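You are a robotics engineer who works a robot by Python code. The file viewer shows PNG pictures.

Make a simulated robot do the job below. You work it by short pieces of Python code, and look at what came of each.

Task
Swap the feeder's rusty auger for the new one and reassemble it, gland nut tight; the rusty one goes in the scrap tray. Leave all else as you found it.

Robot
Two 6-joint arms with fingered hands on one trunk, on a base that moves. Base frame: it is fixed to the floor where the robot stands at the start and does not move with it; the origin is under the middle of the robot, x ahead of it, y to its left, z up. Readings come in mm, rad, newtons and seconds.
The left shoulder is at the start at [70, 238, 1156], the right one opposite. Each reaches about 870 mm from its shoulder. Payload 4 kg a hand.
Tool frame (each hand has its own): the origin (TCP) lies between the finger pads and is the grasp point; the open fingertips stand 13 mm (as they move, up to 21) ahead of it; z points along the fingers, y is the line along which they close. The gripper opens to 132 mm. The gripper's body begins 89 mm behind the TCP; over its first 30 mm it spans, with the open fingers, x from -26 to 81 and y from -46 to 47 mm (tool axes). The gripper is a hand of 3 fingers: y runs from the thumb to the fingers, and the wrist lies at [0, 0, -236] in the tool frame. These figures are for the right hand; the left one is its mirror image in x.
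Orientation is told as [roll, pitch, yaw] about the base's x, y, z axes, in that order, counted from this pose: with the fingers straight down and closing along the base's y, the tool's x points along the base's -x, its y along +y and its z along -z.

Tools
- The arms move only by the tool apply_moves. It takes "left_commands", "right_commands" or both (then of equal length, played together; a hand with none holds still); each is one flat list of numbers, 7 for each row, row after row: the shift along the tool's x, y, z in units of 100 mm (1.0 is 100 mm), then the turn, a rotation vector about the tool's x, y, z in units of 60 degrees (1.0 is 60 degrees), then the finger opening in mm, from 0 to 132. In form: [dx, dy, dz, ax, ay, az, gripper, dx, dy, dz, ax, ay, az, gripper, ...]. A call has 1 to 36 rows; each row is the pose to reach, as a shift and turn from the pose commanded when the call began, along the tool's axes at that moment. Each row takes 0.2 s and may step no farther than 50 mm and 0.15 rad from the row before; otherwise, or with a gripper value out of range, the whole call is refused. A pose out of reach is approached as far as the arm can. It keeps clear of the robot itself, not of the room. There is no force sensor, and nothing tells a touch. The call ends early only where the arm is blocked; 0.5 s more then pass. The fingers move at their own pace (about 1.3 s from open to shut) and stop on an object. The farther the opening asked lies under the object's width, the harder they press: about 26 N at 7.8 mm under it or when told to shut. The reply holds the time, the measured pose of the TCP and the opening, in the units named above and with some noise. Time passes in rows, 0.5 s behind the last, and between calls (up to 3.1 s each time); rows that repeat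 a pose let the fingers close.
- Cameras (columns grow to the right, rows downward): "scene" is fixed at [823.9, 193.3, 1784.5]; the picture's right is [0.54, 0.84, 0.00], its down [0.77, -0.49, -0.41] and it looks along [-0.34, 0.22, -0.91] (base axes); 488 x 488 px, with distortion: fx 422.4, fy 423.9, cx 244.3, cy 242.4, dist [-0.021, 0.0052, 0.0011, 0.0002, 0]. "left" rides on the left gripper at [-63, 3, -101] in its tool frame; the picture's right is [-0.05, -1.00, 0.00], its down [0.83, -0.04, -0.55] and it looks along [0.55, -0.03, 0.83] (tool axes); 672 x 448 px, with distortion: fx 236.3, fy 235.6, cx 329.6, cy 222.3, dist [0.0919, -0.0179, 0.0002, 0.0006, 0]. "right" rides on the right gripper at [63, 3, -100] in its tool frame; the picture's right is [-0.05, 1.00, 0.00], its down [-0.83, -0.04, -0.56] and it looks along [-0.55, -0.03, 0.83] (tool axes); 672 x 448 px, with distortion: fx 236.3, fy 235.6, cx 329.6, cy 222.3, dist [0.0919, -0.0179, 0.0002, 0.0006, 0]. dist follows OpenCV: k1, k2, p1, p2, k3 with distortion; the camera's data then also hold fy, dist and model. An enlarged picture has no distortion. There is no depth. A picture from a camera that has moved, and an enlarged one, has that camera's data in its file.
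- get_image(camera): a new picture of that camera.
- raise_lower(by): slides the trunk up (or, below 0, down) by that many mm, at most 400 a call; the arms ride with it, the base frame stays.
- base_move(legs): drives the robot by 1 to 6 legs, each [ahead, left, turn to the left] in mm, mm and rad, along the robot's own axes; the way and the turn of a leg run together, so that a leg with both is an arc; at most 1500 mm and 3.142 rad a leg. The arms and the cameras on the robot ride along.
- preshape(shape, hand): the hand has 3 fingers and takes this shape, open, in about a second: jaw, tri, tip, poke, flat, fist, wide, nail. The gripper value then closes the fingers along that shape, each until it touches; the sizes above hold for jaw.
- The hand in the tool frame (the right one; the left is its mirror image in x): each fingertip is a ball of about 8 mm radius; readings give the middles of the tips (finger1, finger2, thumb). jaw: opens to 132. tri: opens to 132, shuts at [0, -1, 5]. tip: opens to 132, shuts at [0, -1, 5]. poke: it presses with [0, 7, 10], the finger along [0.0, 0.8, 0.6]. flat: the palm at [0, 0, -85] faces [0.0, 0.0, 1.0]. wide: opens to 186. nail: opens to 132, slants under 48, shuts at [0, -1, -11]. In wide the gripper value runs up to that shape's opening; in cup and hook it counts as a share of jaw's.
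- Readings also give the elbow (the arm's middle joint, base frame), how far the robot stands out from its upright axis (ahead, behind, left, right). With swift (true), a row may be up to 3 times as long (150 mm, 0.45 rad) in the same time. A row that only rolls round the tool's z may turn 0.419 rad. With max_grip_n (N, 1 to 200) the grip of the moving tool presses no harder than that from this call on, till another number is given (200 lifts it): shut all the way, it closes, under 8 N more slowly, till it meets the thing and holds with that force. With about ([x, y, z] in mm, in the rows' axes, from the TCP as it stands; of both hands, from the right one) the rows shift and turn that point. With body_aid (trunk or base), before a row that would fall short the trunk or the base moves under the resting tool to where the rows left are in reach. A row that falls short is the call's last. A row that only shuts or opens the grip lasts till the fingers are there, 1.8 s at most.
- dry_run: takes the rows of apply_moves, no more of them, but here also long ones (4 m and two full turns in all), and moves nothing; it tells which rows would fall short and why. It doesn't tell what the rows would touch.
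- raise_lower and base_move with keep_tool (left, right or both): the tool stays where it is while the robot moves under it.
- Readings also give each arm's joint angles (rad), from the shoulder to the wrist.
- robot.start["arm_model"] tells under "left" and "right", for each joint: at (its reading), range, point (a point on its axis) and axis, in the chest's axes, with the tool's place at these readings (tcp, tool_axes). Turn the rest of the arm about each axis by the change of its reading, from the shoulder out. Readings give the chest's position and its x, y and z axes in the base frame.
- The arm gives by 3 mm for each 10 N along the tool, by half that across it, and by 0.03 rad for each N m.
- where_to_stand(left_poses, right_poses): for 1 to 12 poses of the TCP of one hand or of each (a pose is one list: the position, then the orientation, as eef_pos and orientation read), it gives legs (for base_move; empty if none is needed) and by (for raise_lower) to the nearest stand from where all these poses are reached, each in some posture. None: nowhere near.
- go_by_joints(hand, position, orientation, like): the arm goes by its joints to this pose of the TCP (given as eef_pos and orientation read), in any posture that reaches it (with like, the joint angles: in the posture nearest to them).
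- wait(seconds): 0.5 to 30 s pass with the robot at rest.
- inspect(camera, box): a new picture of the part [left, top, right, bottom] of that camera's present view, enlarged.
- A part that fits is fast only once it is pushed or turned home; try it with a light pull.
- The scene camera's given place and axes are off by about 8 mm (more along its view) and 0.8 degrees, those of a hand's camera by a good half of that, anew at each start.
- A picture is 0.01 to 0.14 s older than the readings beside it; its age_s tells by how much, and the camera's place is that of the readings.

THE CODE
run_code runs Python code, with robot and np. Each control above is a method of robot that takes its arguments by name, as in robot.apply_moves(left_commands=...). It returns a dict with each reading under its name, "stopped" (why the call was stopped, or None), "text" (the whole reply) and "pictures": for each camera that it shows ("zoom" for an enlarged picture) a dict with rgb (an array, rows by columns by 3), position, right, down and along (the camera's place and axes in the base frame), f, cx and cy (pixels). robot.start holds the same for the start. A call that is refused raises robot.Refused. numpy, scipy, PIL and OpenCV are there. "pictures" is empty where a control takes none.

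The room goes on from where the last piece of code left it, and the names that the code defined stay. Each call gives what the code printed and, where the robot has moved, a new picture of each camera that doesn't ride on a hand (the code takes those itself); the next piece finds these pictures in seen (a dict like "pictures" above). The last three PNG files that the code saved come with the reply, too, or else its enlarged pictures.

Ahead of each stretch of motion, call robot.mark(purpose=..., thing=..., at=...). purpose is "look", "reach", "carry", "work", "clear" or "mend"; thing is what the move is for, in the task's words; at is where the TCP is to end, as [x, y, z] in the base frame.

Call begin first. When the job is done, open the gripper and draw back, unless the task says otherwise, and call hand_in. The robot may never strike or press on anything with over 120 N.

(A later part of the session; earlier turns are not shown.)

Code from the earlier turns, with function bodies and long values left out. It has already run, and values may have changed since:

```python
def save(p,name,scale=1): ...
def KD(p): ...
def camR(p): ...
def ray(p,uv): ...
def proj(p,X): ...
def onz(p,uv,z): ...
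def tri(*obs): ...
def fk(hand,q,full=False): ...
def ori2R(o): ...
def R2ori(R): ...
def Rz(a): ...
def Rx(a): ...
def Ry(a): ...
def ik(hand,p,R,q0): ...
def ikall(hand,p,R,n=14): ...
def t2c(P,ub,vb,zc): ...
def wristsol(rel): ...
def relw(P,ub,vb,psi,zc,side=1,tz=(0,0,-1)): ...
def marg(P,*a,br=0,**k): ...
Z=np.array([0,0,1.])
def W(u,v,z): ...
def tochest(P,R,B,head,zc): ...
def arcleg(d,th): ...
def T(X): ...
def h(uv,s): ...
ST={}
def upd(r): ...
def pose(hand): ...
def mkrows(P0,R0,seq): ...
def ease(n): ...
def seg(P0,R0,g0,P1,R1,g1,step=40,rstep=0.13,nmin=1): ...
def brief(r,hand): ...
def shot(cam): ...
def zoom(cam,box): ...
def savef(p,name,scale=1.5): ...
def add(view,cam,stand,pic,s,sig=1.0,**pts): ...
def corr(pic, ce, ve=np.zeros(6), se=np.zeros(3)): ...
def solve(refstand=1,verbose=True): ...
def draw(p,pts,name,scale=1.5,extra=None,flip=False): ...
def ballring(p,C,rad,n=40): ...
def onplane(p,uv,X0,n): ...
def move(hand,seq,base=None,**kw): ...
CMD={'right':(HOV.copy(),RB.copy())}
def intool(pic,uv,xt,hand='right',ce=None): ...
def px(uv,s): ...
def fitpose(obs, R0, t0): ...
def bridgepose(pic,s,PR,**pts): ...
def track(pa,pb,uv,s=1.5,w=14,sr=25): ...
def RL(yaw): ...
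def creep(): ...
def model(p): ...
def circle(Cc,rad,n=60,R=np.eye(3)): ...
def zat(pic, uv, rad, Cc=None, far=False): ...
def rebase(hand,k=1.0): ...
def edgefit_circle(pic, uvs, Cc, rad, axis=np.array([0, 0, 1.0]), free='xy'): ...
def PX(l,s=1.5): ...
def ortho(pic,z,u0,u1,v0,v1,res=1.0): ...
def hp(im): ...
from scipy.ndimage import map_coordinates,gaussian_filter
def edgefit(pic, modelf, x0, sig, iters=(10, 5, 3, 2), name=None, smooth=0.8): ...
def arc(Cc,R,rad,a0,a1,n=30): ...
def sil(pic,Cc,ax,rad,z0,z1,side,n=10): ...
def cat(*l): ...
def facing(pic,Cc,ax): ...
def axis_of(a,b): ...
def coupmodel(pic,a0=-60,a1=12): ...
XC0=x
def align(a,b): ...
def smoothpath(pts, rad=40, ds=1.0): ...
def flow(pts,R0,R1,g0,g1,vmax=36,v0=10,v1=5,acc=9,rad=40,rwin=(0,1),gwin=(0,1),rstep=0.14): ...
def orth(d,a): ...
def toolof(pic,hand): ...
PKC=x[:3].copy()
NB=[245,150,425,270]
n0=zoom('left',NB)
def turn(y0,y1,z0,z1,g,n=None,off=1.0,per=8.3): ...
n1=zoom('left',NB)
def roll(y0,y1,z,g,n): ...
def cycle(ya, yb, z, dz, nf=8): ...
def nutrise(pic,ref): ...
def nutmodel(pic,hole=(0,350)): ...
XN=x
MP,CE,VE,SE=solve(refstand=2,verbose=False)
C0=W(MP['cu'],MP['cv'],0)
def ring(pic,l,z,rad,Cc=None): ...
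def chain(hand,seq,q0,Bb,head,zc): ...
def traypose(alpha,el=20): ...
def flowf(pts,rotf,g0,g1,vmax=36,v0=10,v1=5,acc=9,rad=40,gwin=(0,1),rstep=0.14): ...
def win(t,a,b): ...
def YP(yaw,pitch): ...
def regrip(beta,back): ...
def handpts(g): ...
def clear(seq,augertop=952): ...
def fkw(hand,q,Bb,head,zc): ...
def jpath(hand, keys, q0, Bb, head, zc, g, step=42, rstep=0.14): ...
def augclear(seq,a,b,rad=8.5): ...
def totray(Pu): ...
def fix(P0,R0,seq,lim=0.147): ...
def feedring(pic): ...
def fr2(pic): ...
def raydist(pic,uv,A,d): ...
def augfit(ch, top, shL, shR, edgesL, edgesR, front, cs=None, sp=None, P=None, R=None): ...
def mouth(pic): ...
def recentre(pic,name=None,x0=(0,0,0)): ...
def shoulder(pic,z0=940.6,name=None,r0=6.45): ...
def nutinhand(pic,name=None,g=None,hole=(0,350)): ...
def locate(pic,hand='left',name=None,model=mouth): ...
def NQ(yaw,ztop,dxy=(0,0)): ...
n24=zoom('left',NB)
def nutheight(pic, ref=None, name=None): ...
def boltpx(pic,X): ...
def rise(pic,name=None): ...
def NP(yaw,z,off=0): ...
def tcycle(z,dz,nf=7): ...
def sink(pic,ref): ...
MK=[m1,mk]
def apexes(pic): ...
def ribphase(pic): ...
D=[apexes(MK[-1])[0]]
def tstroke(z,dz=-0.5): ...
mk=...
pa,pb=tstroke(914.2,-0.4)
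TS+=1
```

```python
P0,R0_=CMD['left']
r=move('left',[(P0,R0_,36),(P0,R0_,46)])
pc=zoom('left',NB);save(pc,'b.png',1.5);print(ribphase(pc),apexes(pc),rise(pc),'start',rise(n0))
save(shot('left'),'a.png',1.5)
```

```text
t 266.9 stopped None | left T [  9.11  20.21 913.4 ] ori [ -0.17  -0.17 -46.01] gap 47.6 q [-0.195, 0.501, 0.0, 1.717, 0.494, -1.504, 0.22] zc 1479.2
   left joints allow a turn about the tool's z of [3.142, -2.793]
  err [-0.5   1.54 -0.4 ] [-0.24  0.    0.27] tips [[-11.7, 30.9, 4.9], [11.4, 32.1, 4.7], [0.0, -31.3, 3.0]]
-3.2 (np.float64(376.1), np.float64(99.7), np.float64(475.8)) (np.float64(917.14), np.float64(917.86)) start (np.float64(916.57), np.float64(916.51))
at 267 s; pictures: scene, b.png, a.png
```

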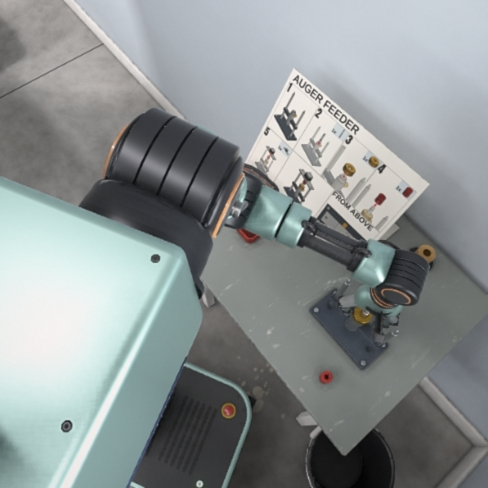

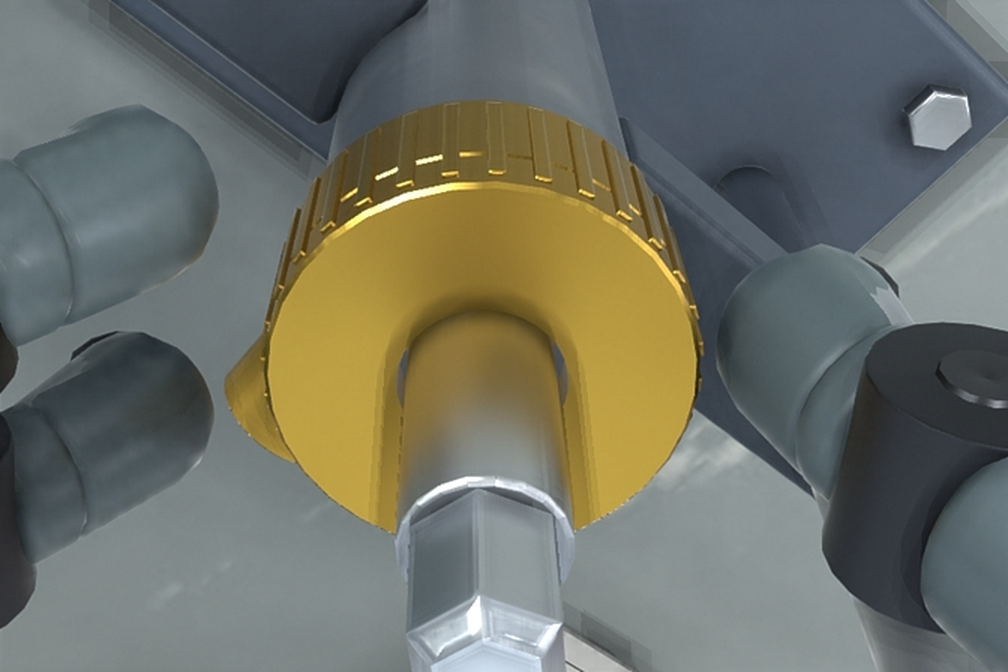

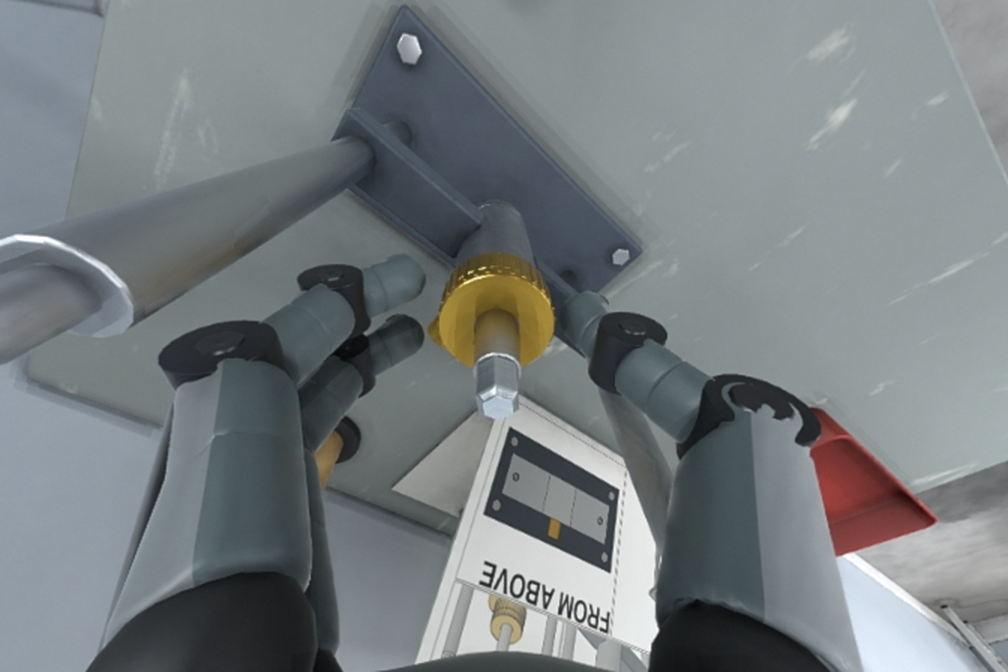

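```python
import inspect as _i
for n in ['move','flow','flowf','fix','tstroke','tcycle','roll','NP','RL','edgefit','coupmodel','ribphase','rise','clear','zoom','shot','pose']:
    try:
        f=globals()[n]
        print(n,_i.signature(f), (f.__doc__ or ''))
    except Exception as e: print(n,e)
print(XC0, XN, PKC, T(PKC) if len(PKC)==3 else PKC)
print({k:(T(v[0]),) for k,v in CMD.items()})
print(CMD)
s=shot('scene'); save(s,'s.png',2)
l=shot('left'); save(l,'l.png',1.5)
```

```text
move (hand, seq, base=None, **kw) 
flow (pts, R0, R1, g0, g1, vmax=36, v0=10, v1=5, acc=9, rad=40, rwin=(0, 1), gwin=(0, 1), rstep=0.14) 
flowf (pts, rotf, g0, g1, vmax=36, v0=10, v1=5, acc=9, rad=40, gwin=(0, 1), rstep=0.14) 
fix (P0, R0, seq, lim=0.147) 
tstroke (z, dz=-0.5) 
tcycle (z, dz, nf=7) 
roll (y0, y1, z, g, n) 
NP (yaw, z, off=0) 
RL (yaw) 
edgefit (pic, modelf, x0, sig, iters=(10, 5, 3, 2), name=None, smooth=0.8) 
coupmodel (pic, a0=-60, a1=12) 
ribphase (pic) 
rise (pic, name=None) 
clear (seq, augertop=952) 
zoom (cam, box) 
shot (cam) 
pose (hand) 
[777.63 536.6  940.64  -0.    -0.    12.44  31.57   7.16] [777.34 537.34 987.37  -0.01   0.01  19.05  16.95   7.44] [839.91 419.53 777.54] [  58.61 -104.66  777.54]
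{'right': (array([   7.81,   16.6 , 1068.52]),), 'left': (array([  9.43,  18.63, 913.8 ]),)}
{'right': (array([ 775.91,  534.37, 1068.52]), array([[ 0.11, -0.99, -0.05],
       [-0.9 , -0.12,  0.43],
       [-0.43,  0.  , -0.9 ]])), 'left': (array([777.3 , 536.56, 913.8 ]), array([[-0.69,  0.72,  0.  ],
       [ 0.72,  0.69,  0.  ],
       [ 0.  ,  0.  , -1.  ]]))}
at 267 s; pictures: s.png, l.png
```

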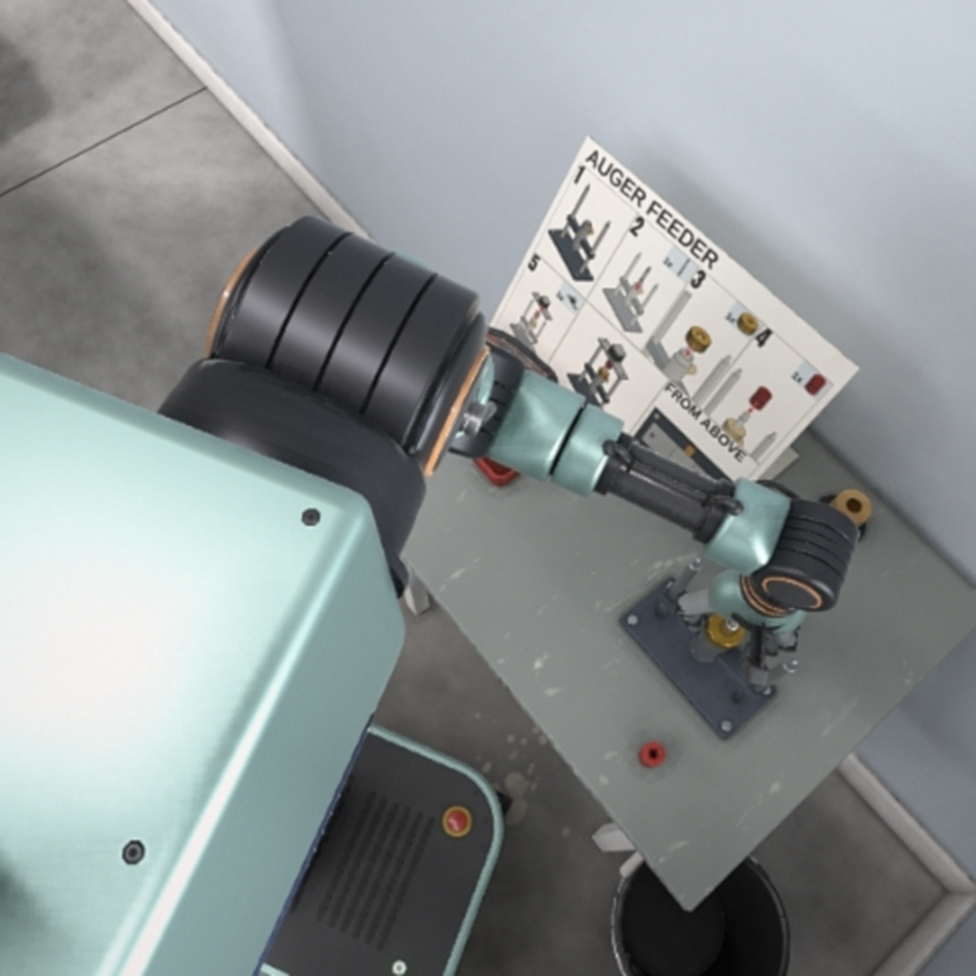

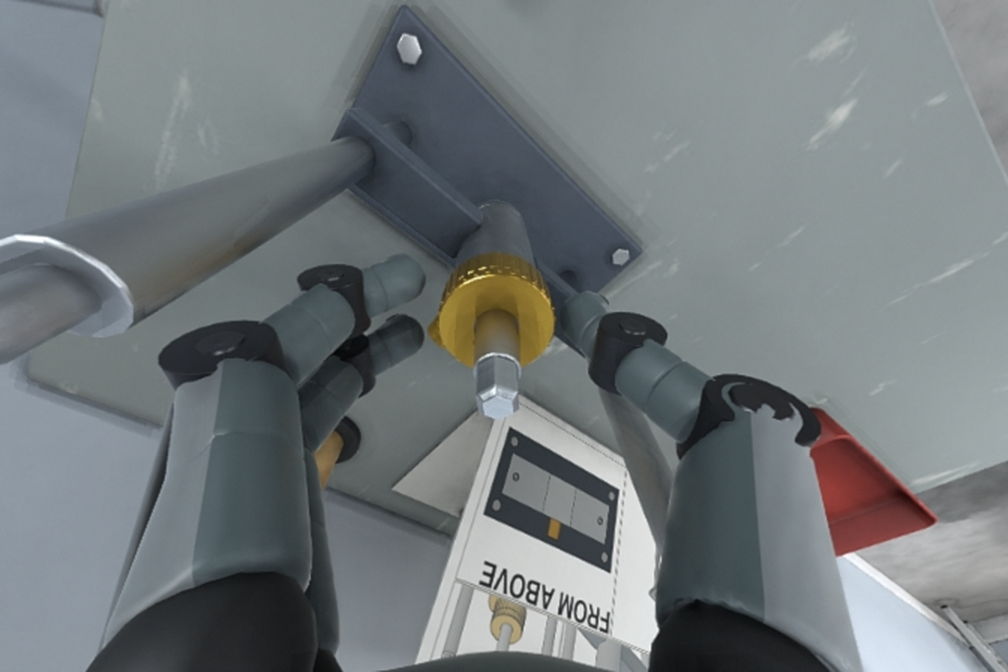

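```python
import types
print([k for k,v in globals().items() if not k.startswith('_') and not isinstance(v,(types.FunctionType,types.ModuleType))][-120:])
z=zoom('left',NB); save(z,'z.png',1.5)
print(ribphase(z), rise(z))
import dis
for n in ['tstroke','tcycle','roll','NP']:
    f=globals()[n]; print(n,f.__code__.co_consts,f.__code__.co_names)
```

```text
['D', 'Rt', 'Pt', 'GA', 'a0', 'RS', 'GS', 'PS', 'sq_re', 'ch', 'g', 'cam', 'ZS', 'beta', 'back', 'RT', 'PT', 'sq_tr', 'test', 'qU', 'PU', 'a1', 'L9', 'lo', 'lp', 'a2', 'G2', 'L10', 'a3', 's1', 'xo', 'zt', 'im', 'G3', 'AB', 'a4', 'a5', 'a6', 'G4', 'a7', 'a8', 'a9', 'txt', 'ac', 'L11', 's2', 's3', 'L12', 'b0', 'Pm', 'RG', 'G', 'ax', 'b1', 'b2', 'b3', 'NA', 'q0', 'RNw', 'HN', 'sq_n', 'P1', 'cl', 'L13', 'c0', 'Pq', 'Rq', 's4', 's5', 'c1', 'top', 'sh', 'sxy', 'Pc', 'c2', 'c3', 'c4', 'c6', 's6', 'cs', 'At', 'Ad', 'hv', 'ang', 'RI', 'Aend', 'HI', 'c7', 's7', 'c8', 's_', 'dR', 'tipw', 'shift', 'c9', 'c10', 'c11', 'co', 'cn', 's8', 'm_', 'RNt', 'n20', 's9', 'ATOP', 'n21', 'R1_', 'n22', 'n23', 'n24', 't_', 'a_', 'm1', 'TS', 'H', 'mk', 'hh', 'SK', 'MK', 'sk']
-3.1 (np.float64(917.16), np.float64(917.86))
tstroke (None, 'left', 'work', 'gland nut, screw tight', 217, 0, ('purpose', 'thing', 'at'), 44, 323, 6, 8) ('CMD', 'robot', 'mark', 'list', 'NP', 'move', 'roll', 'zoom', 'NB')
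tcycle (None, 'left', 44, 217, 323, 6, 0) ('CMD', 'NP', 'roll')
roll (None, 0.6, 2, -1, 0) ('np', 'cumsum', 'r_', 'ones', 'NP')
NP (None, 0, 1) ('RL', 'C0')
at 267 s; pictures: z.png
```

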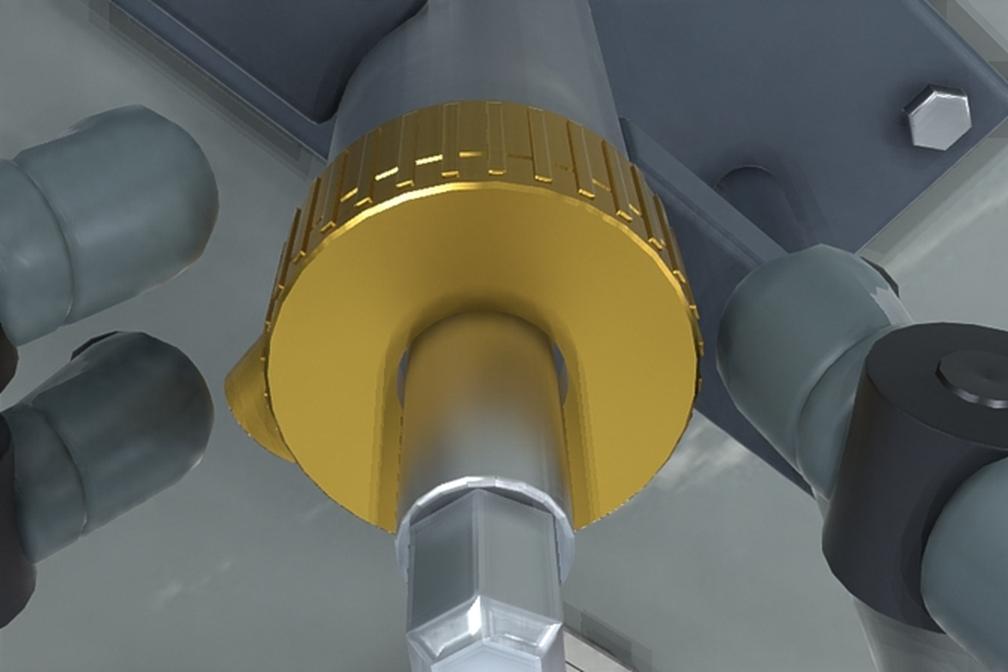

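```python
hz=zoom('left',[282,215,382,290]); save(hz,'hz.png',1.5)
print(hz['rgb'].shape)
sz=zoom('scene',[296,347,356,407]); save(sz,'sz.png',1.5)
print(pose('left'))
```

```text
(448, 672, 3)
(array([776.8, 538.1, 913.4]), array([[-0.69,  0.72, -0.  ],
       [ 0.72,  0.69, -0.  ],
       [-0.  , -0.  , -1.  ]]))
at 267 s; pictures: hz.png, sz.png
```

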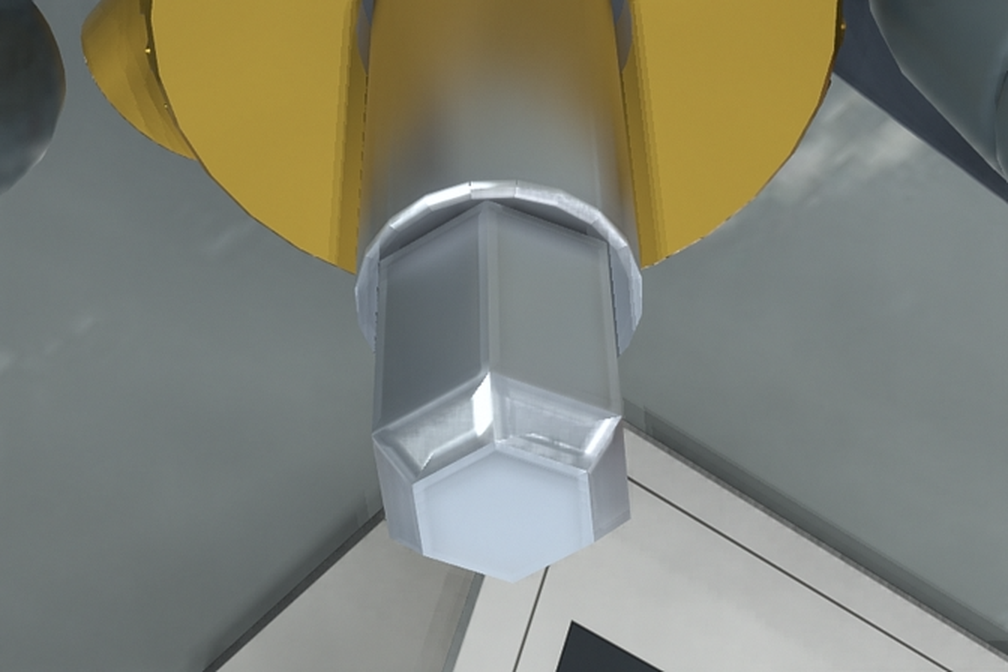

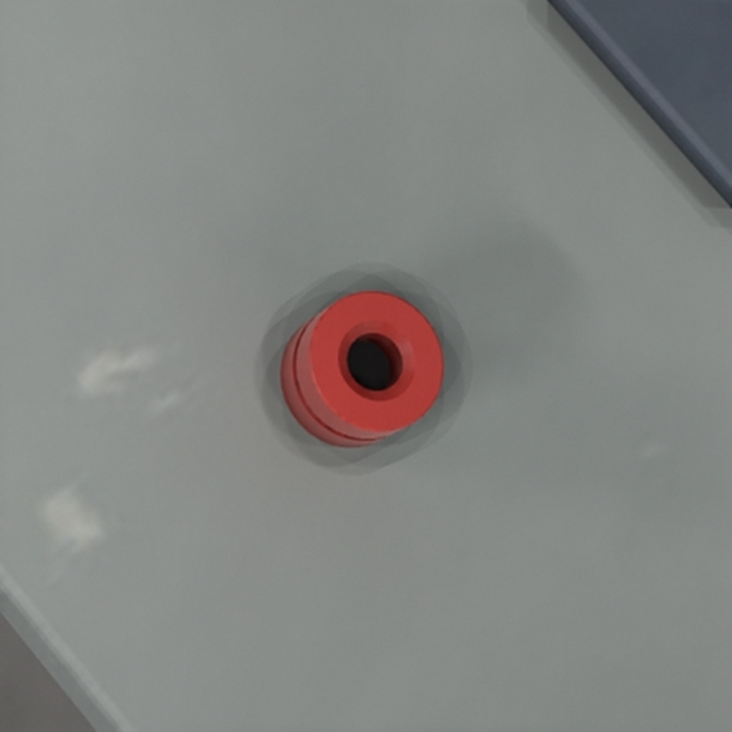

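```python
c=corr(hz,CE['left'])
pts=[(497,445),(587,473),(594,541),(512,583),(424,554),(414,484)]
for zz in (951.5,953,954.5):
    Q=np.array([T(onz(c,px(p,1.5),zz)) for p in pts]); m=Q.mean(0)
    d=Q-m; print(zz,m.round(2),np.hypot(d[:,0],d[:,1]).round(2),(np.degrees(np.arctan2(d[:,1],d[:,0]))%60).round(1))
pts2=[(489,373),(622,416),(373,434)]
for zz in (949,950,951):
    Q=np.array([T(onz(c,px(p,1.5),zz)) for p in pts2]); 
    m2=Q[1]+Q[2]-Q[0]
    d=Q-m2; print(zz,m2.round(2),np.hypot(d[:,0],d[:,1]).round(2),(np.degrees(np.arctan2(d[:,1],d[:,0]))%60).round(1))
cs_=corr(sz,CE['scene'])
print('coupling top from scene',T(onz(cs_,px((376,364),1.5),811.6)))
print(ST.keys())
print(ST.get('text','')[:1500] if isinstance(ST,dict) else '')
```

```text
951.5 [  7.24  20.09 951.5 ] [4.   4.14 4.13 4.18 4.15 4.18] [15.3 15.3 17.3 15.1 14.9 15. ]
953 [  8.27  18.93 953.  ] [3.9  4.04 4.04 4.08 4.06 4.08] [15.3 15.3 17.3 15.1 14.9 15. ]
954.5 [  9.3   17.78 954.5 ] [3.81 3.94 3.94 3.98 3.96 3.98] [15.3 15.3 17.3 15.1 14.9 15. ]
949 [  7.06  20.21 949.  ] [5.91 5.98 6.13] [17.2 15.2 16.8]
950 [  7.72  19.47 950.  ] [5.82 5.89 6.03] [17.2 15.2 16.8]
951 [  8.38  18.73 951.  ] [5.74 5.8  5.94] [17.2 15.2 16.8]
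coupling top from scene [  59.1  -106.78  811.6 ]
dict_keys(['left_eef_pos', 'left_orientation', 'right_eef_pos', 'right_orientation', 'left_finger_gap', 'right_finger_gap', 'stopped', 'time', 'left_shape', 'left_fingertips', 'left_joint angles', 'left_elbow', 'right_shape', 'right_fingertips', 'right_joint angles', 'right_elbow', 'trunk travel left (down, up)', 'robot x, y, heading', 'stands out', 'chest position', 'chest axes', "right joints allow a turn about the tool's z of", "left joints allow a turn about the tool's z of"])
at 267 s; pictures: none, as the robot has not moved
```

```python
P0,R0=CMD['left']
PKc=W(58.8,-105.5,0); 
RC=RL(255)
# TCP so that the coupling axis is at tool y +1.5
def over(Pxy,R,z,oy=1.5,ox=0): 
    p=np.array([Pxy[0],Pxy[1],z],float); return p-R[:,1]*oy-R[:,0]*ox
pts=[P0,np.array([P0[0],P0[1],995.]),W(45,-105,995),over(PKc,RC,900),over(PKc,RC,845)]
sq=flow(pts,R0,RC,46,44,vmax=36,v0=10,v1=8,rad=35,rwin=(0.08,0.6))
for P,R,g in sq: print(T(P).round(1),g)
print(clear(sq))
rows=mkrows(P0,R0,sq) if mkrows.__code__.co_argcount==3 else None
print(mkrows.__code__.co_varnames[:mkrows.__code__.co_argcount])
```

```text
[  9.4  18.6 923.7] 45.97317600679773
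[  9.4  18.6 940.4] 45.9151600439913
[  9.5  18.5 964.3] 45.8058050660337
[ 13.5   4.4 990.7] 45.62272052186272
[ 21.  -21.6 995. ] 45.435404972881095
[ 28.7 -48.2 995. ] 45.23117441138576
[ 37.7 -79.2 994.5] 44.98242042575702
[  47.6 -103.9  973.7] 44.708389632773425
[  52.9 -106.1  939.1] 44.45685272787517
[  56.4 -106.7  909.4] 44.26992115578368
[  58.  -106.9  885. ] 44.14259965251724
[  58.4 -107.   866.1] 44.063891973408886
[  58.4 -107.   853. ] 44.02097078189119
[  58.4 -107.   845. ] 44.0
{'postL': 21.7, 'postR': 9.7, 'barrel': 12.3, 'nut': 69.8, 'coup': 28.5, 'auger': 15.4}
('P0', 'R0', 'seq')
at 267 s; pictures: none, as the robot has not moved
```

```python
robot.mark(purpose='clear',thing='gland nut',at=[float(x) for x in sq[3][0]])
robot.mark(purpose='reach',thing='coupling',at=[float(x) for x in over(PKc,RC,800)])
r=move('left',sq)
print(brief(r) if callable(brief) else '')
k0=zoom('left',[245,90,425,210]); save(k0,'k0.png',1.5)
l=shot('left'); save(l,'l.png',1.5)
sh_=zoom('scene',[335,285,395,345]); save(sh_,'sh.png',1.5)
```

```text
t 270.1 stopped None | left T [  59.18 -105.76  846.1 ] ori [-0.11  0.   -8.25] gap 45.4 q [-0.206, 0.038, 0.0, 1.623, 0.04, -1.417, 0.81] zc 1479.0
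   left joints allow a turn about the tool's z of [3.665, -2.094]
  err [0.62 1.27 1.1 ] [-0.11  0.02  0.03] tips [[-12.0, 29.6, 5.0], [12.0, 29.4, 5.1], [0.5, -31.1, 4.6]]
Traceback (most recent call last):
  File "code120", line 4, in <module>
    print(brief(r) if callable(brief) else '')
          ~~~~~^^^
TypeError: brief() missing 1 required positional argument: 'hand'
at 270 s; pictures: scene
```

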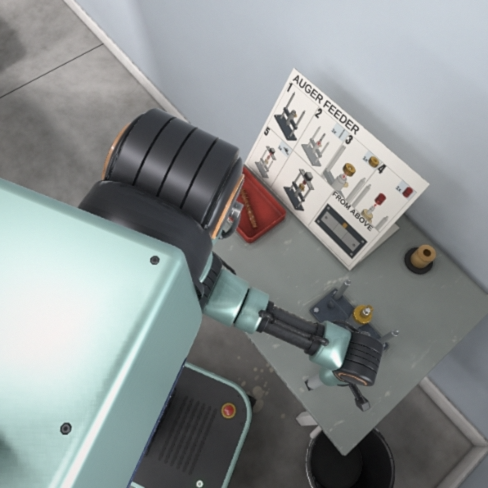

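```python
k0=zoom('left',[255,100,405,200]); save(k0,'k0.png',1.5)
l=shot('left'); save(l,'l.png',1.5)
sh_=zoom('scene',[335,285,395,345]); save(sh_,'sh.png',1.5)
```

```text
at 270 s; pictures: k0.png, l.png, sh.png
```

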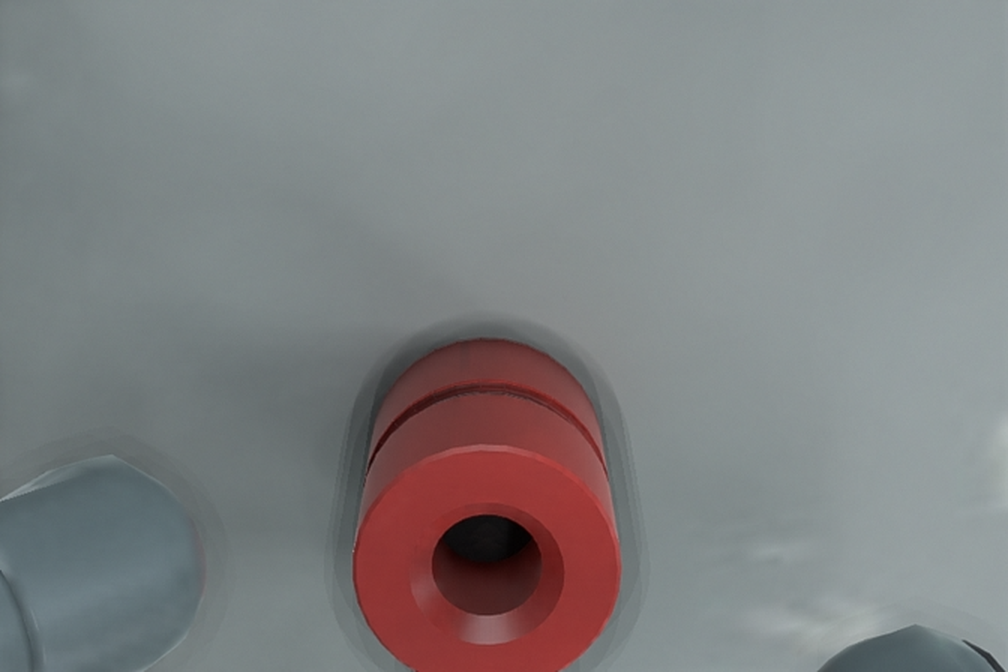

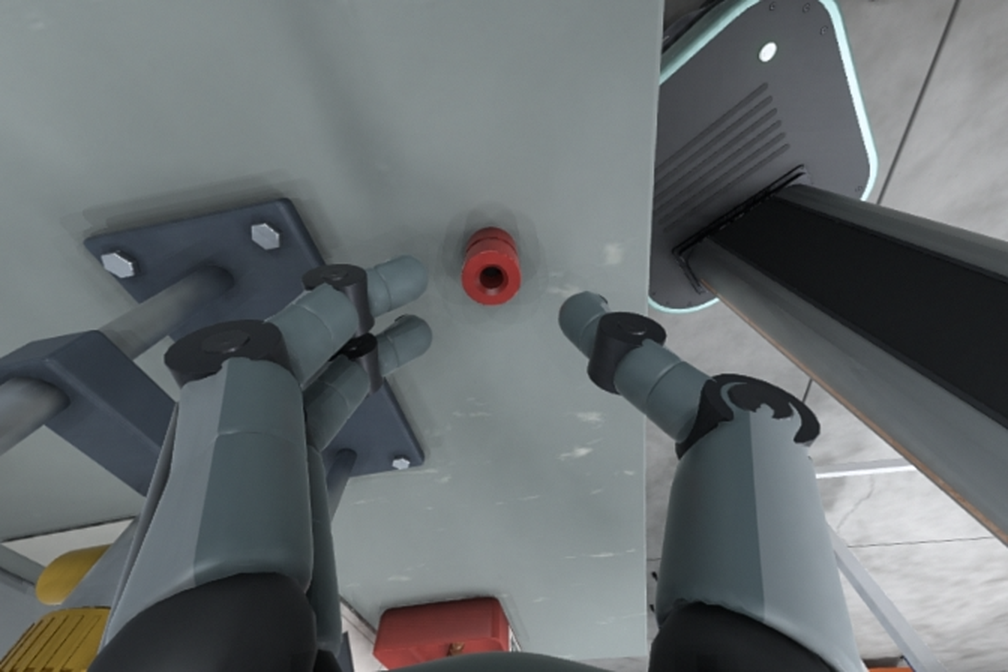

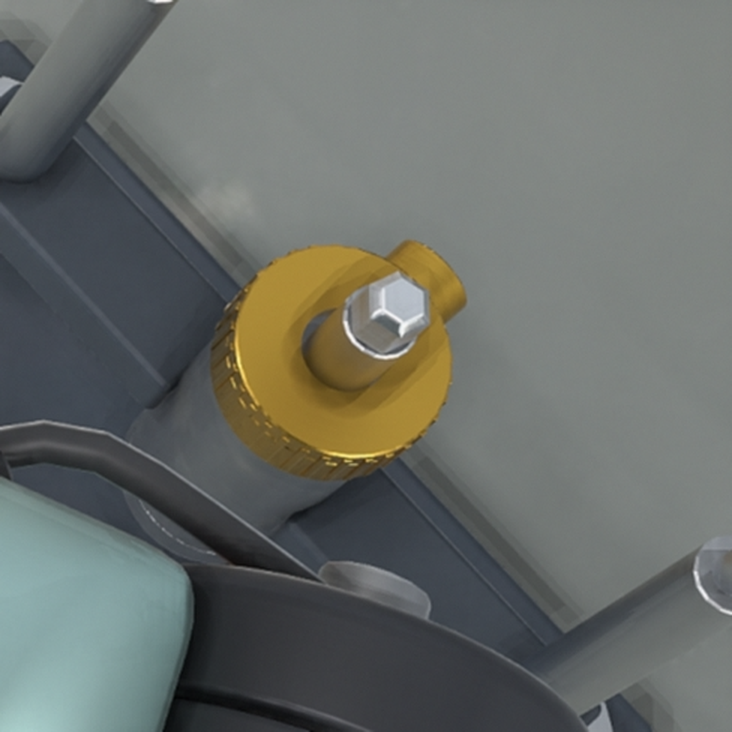

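```python
k0=zoom('left',[265,130,390,213]); c=corr(k0,CE['left'])
x0=np.array([*W(58.8,-105.5,780),0,0,*XC0[5:]])
res=edgefit(c,coupmodel(c),x0,[5,5,2,0.002,0.002,0.02,0.05,0.05],name='k0.png')
x=res[0] if isinstance(res,tuple) else res
print(res, T(x[:3]))
P,R=pose('left'); print('in tool',R.T@(x[:3]-P))
cs_=corr(sh_,CE['scene'])
ht=T(onz(cs_,px((402,298),1.5),953)); nt=T(onz(cs_,px((343,352),1.5),916.9))
print('hex top',ht,'nut top centre',nt,'diff',ht-nt)
```

```text
(array([839.92, 420.02, 778.  ,   0.  ,  -0.  ,  12.44,  31.56,   7.18]), 0.18573896201650536) [  58.68 -104.17  778.  ]
in tool [ 0.89  1.55 68.1 ]
hex top [  9.67  18.55 953.  ] nut top centre [  9.62  18.29 916.9 ] diff [ 0.06  0.26 36.1 ]
at 270 s; pictures: k0.png
```

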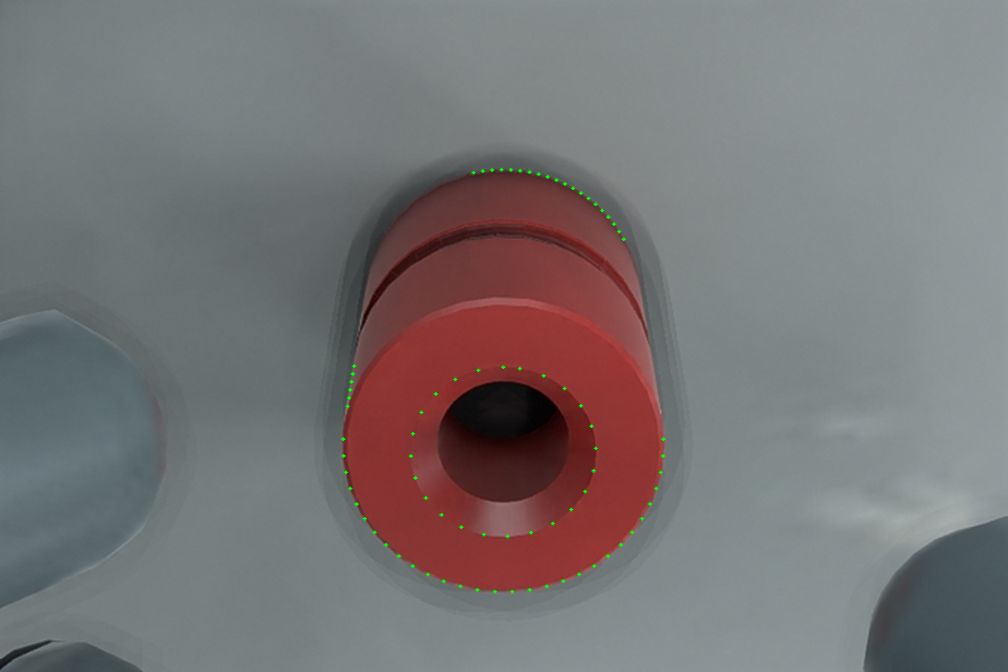

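```python
P0,R0=CMD['left']
GC=P0+R0[:,0]*0.7+np.array([0,0,-46.8])
robot.mark(purpose='reach',thing='coupling',at=[float(v) for v in GC])
sq=[(P0+(GC-P0)*f,R0,g) for f,g in ((0.25,41),(0.6,37),(0.88,34),(1,32))]+[(GC,R0,0),(GC,R0,0),(GC,R0,0)]
r=move('left',sq,max_grip_n=10)
k1=zoom('left',[230,135,440,275]); c=corr(k1,CE['left'])
res=edgefit(c,coupmodel(c),np.array([*x[:3],0,0,*XC0[5:]]),[5,5,3,0.2,0.2,0.02,0.05,0.05],name='k1.png')
P,R=toolof(k1,'left'); print(res,T(res[0][:3]),'in tool',R.T@(res[0][:3]-P))
```

```text
t 272.8 stopped None | left T [  58.6 -107.3  798.8] ori [-0.06  0.   -8.25] gap 15.0 q [-0.162, 0.031, 0.0, 1.428, 0.035, -1.265, 0.803] zc 1479.0
   left joints allow a turn about the tool's z of [3.665, -2.094]
  err [ 0.92 -0.43  0.6 ] [-0.06  0.01  0.03] tips [[-11.6, 14.2, 5.0], [11.9, 17.6, 4.5], [-0.8, -14.3, 4.4]]
(array([838.77, 422.16, 773.71,  -0.03,  -0.08,  12.44,  31.57,   8.29]), 0.4784107937211725) [  57.77 -101.91  773.71] in tool [ 0.48  5.17 23.08]
at 273 s; pictures: scene, k1.png
```

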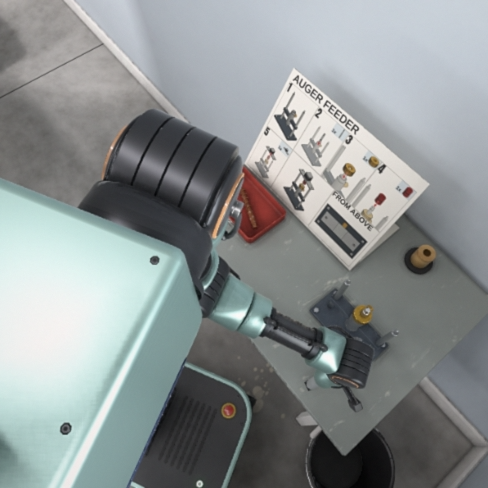

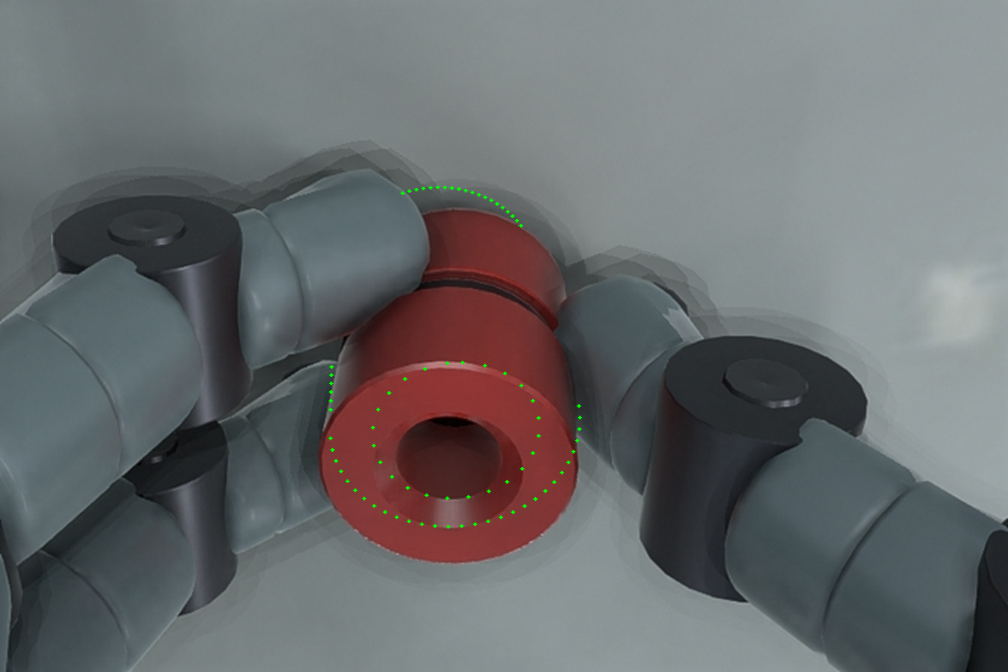

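```python
def coupfit(k,top_px,name,tilt0=(0,0)):
    c=corr(k,CE['left']); P,R=toolof(k,'left')
    best=None
    for dz in (-2,0,2):
        tp=onplane(c,px(top_px,1.5),P+R[:,2]*(-11+dz),R[:,2]) 
        for tx in (-0.08,0,0.08):
            for ty in (-0.08,0,0.08):
                a=np.array([tx+tilt0[0],ty+tilt0[1],1]);a/=np.linalg.norm(a)
                x0=np.array([*(tp-a*31.57),a[0],a[1],*XC0[5:]])
                try: res=edgefit(c,coupmodel(c),x0,[5,5,3,0.2,0.2,0.005,0.005,0.005])
                except Exception as e: continue
                if best is None or res[1]<best[1]: best=res
    res=edgefit(c,coupmodel(c),best[0],[5,5,3,0.2,0.2,0.005,0.005,0.005],iters=(3,2),name=name)
    x=res[0]; a=np.array([x[3],x[4],1]);a/=np.linalg.norm(a)
    print('rms',round(res[1],2),'bottom T',T(x[:3]).round(2),'axis',a.round(3),'| in tool bottom',(R.T@(x[:3]-P)).round(2),'axis',(R.T@a).round(3))
    return R.T@(x[:3]-P),R.T@a
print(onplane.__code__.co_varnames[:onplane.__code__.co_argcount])
bt,at_=coupfit(k1,(449,462),'k1.png')
```

```text
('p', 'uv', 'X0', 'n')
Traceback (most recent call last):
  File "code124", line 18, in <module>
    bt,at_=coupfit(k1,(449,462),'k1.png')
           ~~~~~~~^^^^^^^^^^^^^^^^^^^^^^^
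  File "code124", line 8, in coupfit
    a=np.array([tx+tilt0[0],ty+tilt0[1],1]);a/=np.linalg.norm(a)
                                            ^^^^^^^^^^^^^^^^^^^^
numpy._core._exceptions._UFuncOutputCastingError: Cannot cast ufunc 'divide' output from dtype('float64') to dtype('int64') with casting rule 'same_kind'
at 273 s; pictures: none, as the robot has not moved
```

```python
coupfit.__defaults__=((0.,0.),)
bt,at_=coupfit(k1,(449,462),'k1.png')
```

```text
rms 0.25 bottom T [  56.44 -104.45  777.68] axis [-0.06  0.03  1.  ] | in tool bottom [ 1.12  2.35 19.13] axis [ 0.07  0.02 -1.  ]
at 273 s; pictures: k1.png
```

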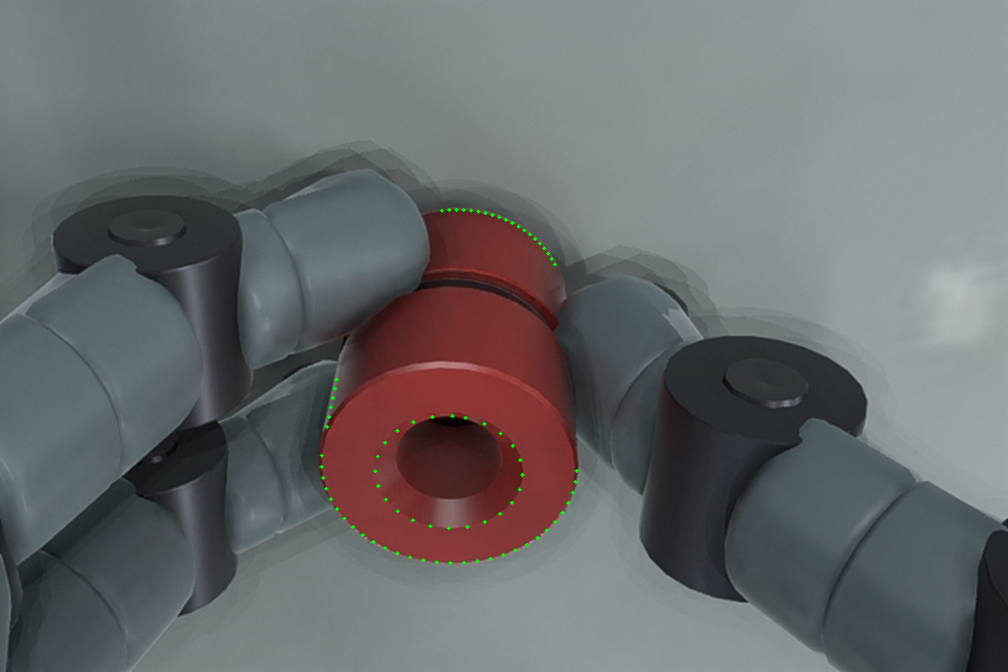

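```python
HEX=W(9.3,18.6,953.6)
def placepose(bt,at,target,yaw):
    R=RL(yaw); R=align(R@at,np.array([0,0,1.]))@R
    return target-R@bt,R
print(align(np.array([1.,0,0]),np.array([0,1.,0]))@np.array([1.,0,0]))
P0,R0=CMD['left']
Ph,Rh=placepose(bt,at_,HEX+np.array([0,0,9.]),270)
pts=[P0,np.array([P0[0],P0[1],900.]),W(35,-85,1000),np.array([Ph[0],Ph[1],1000.]),Ph]
sq=flow(pts,R0,Rh,0,0,vmax=34,v0=7,v1=5,rad=30,rwin=(0.15,0.8))
for P,R,g in sq: print(T(P).round(1),T(P+R@bt).round(1))
print(clear([(P,R,16) for P,R,g in sq]))
```

```text
[0. 1. 0.]
[  57.7 -106.8  805.1] [  57.3 -104.2  786. ]
[  57.7 -106.8  818.2] [  57.3 -104.2  799.1]
[  57.7 -106.8  838.4] [  57.3 -104.2  819.2]
[  57.7 -106.8  866. ] [  57.1 -104.2  846.9]
[  56.1 -105.2  899.5] [  55.2 -102.6  880.4]
[ 50.4 -99.8 932.2] [ 49.1 -97.1 913.2]
[ 43.1 -92.8 964.3] [ 41.4 -90.  945.3]
[ 34.8 -79.  993.1] [ 32.8 -76.2 974.1]
[  26.8  -49.7 1000. ] [ 24.5 -46.9 981. ]
[  20.9  -23.9 1000. ] [ 18.5 -21.1 981. ]
[ 16.1  -3.4 999.3] [ 13.8  -0.7 980.4]
[ 12.9  10.4 994. ] [ 10.6  13.1 975.1]
[ 11.8  15.2 986.5] [  9.4  18.  967.5]
[ 11.7  15.9 981.6] [  9.3  18.6 962.6]
{'postL': 42.0, 'postR': 32.7, 'barrel': 55.9, 'nut': 50.0, 'coup': -3.5, 'auger': 19.2}
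at 273 s; pictures: none, as the robot has not moved
```

```python
robot.mark(purpose='carry',thing='coupling',at=[float(v) for v in Ph+np.array([0,0,-22])])
r=move('left',sq)
k2=zoom('left',[230,135,440,275]); save(k2,'k2raw.png',1.5)
bt2,at2=coupfit(k2,(449,462),'k2.png',(0.,0.))
```

```text
t 276.1 stopped None | left T [ 14.14  16.63 980.6 ] ori [1.15 3.9  6.99] gap 15.6 q [-0.159, 0.553, 0.0, 1.897, 0.508, -1.747, 1.237] zc 1478.7
   left joints allow a turn about the tool's z of [4.189, -1.745]
  err [ 2.37  1.04 -0.96] [-0.09  0.19  0.24] tips [[-11.6, 14.2, 5.0], [11.9, 17.6, 4.5], [0.2, -15.4, 2.7]]
rms 0.26 bottom T [  9.22  19.83 962.39] axis [0.   0.01 1.  ] | in tool bottom [ 1.08  2.36 18.87] axis [ 0.07  0.03 -1.  ]
at 276 s; pictures: scene, k2raw.png, k2.png
```

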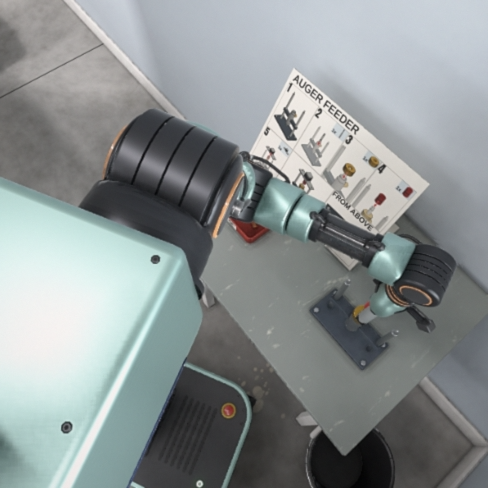

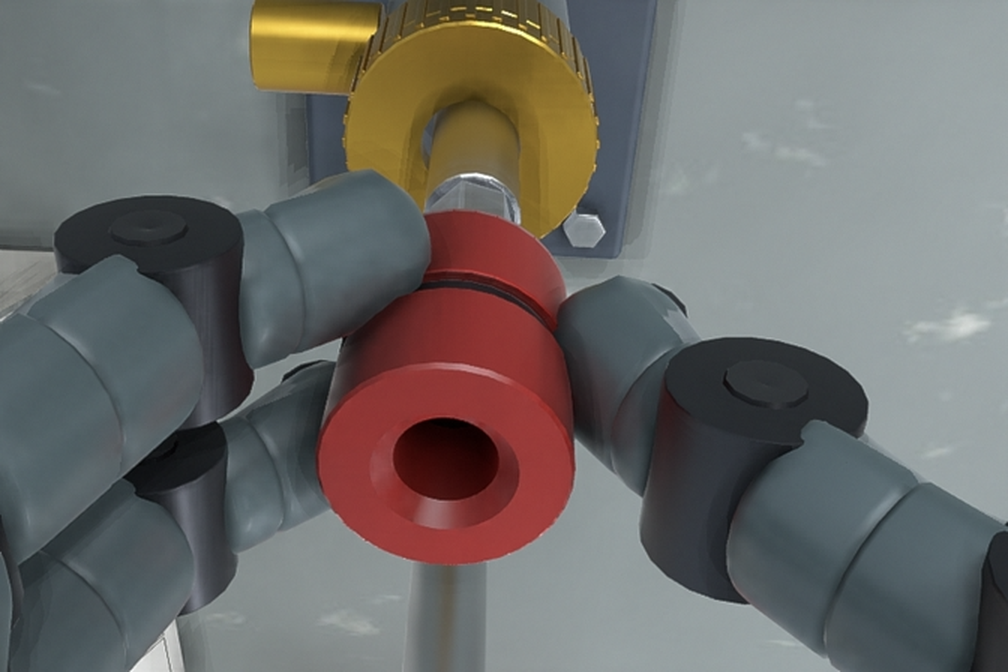

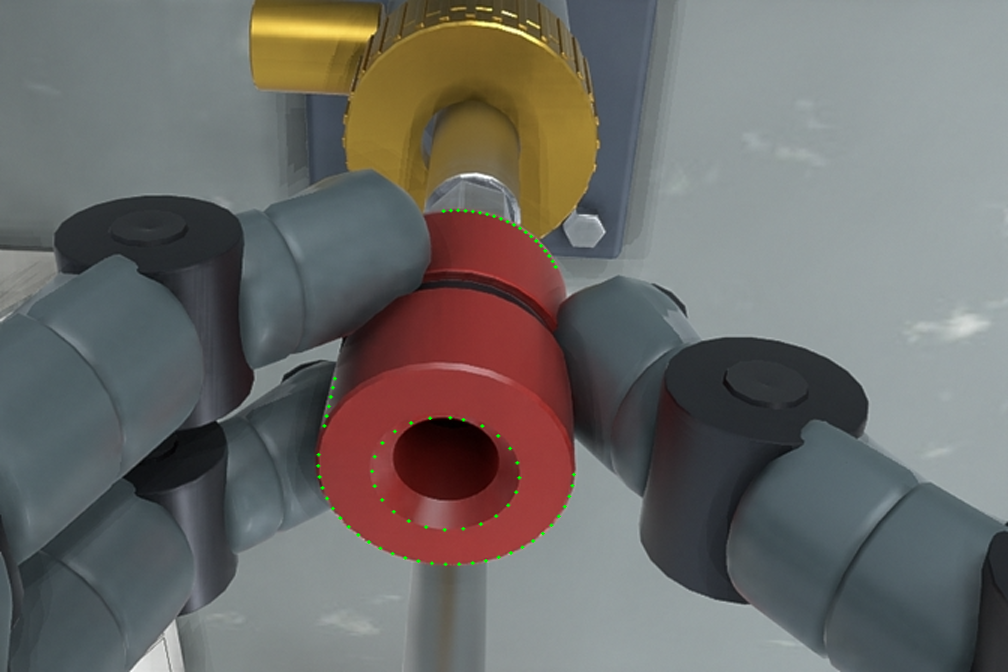

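```python
k3=zoom('left',[275,125,385,198]); c=corr(k3,CE['left']); P,R=toolof(k3,'left')
print('coupling bottom',T(P+R@bt2).round(2))
x0=np.array([*C0[:2],916.9-XN[6],0,0,*XN[5:]]) 
try:
    res=edgefit(c,nutmodel(c),x0,[4,4,1,0.002,0.002,0.05,0.05,0.5],name='k3f.png'); print(res,T(res[0][:3]))
except Exception as e: print(e)
from PIL import Image,ImageDraw
im=Image.fromarray(k3['rgb']).resize((1008,672),Image.LANCZOS); d=ImageDraw.Draw(im)
def ring(Cn,r,col,n=48):
    for t in np.linspace(0,2*np.pi,n,endpoint=False):
        q=proj(c,Cn+r*np.array([np.cos(t),np.sin(t),0])); q=(np.array(q).ravel()[:2]+0.5)*1.5-0.5
        d.ellipse([q[0]-1.2,q[1]-1.2,q[0]+1.2,q[1]+1.2],fill=col)
B=P+R@bt2
ring(np.array([B[0],B[1],940.6]),6.45,'lime'); ring(np.array([B[0],B[1],916.9]),18.4,'cyan'); ring(np.array([B[0],B[1],916.9]),6.45,'blue')
im.save('k3.png')
```

```text
coupling bottom [  9.22  19.83 962.39]
(array([776.98, 537.12, 900.17,  -0.  ,   0.  ,  19.06,  16.95,   7.38]), 0.34445433706891704) [  9.18  19.21 900.17]
at 276 s; pictures: k3f.png, k3.png
```

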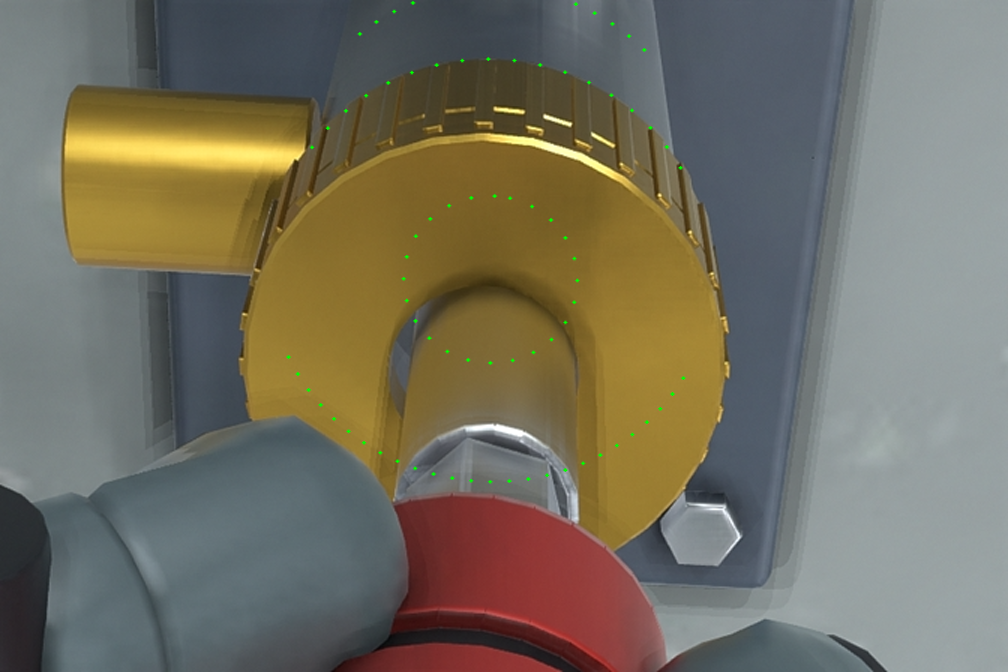

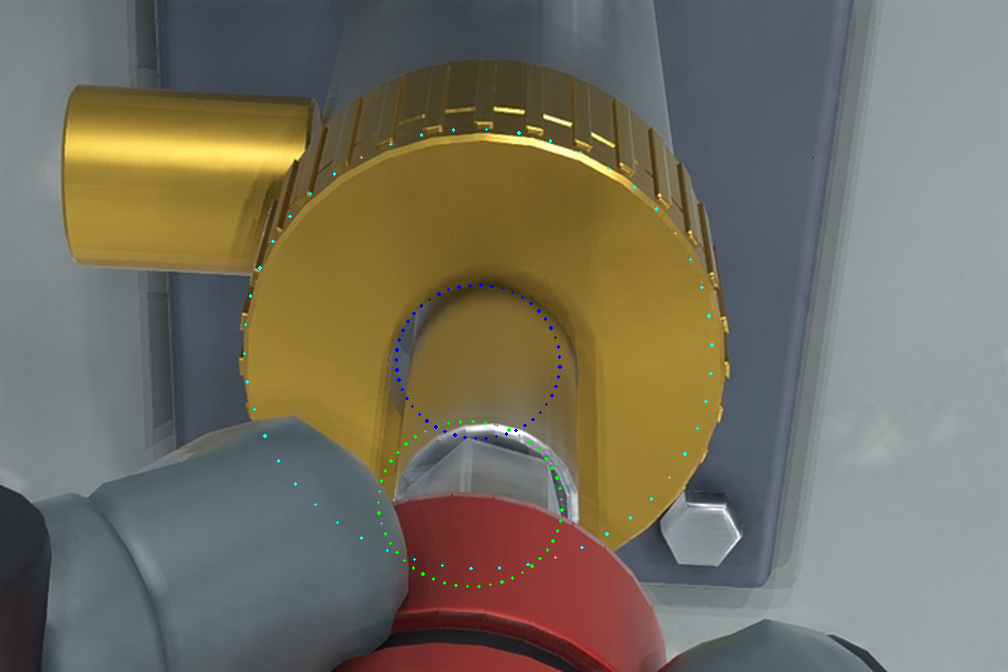

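```python
P0,R0=CMD['left']
dl=W(-0.2,-1.2,0)-W(0,0,0)
robot.mark(purpose='carry',thing='coupling',at=[float(v) for v in P0+dl+np.array([0,0,-22])])
sq=[(P0+dl*f+np.array([0,0,-d]),R0,0) for f,d in ((0.7,3),(1,6.5),(1,9.5),(1,12.5),(1,15))]
r=move('left',sq)
k4=zoom('left',[230,135,440,275])
bt4,at4=coupfit(k4,(449,462),'k4.png',(0.,0.))
```

```text
t 277.3 stopped None | left T [ 12.24  14.93 964.8 ] ori [1.15 3.9  6.99] gap 15.6 q [-0.166, 0.524, 0.0, 1.864, 0.475, -1.716, 1.213] zc 1478.6
   left joints allow a turn about the tool's z of [4.189, -1.745]
  err [ 0.74  0.36 -1.76] [-0.09  0.19  0.24] tips [[-11.6, 14.2, 5.0], [11.9, 17.6, 4.5], [0.2, -15.4, 2.7]]
rms 0.24 bottom T [ 10.    16.48 947.31] axis [0.   0.01 1.  ] | in tool bottom [ 1.21  2.38 18.95] axis [ 0.06  0.03 -1.  ]
at 277 s; pictures: scene, k4.png
```

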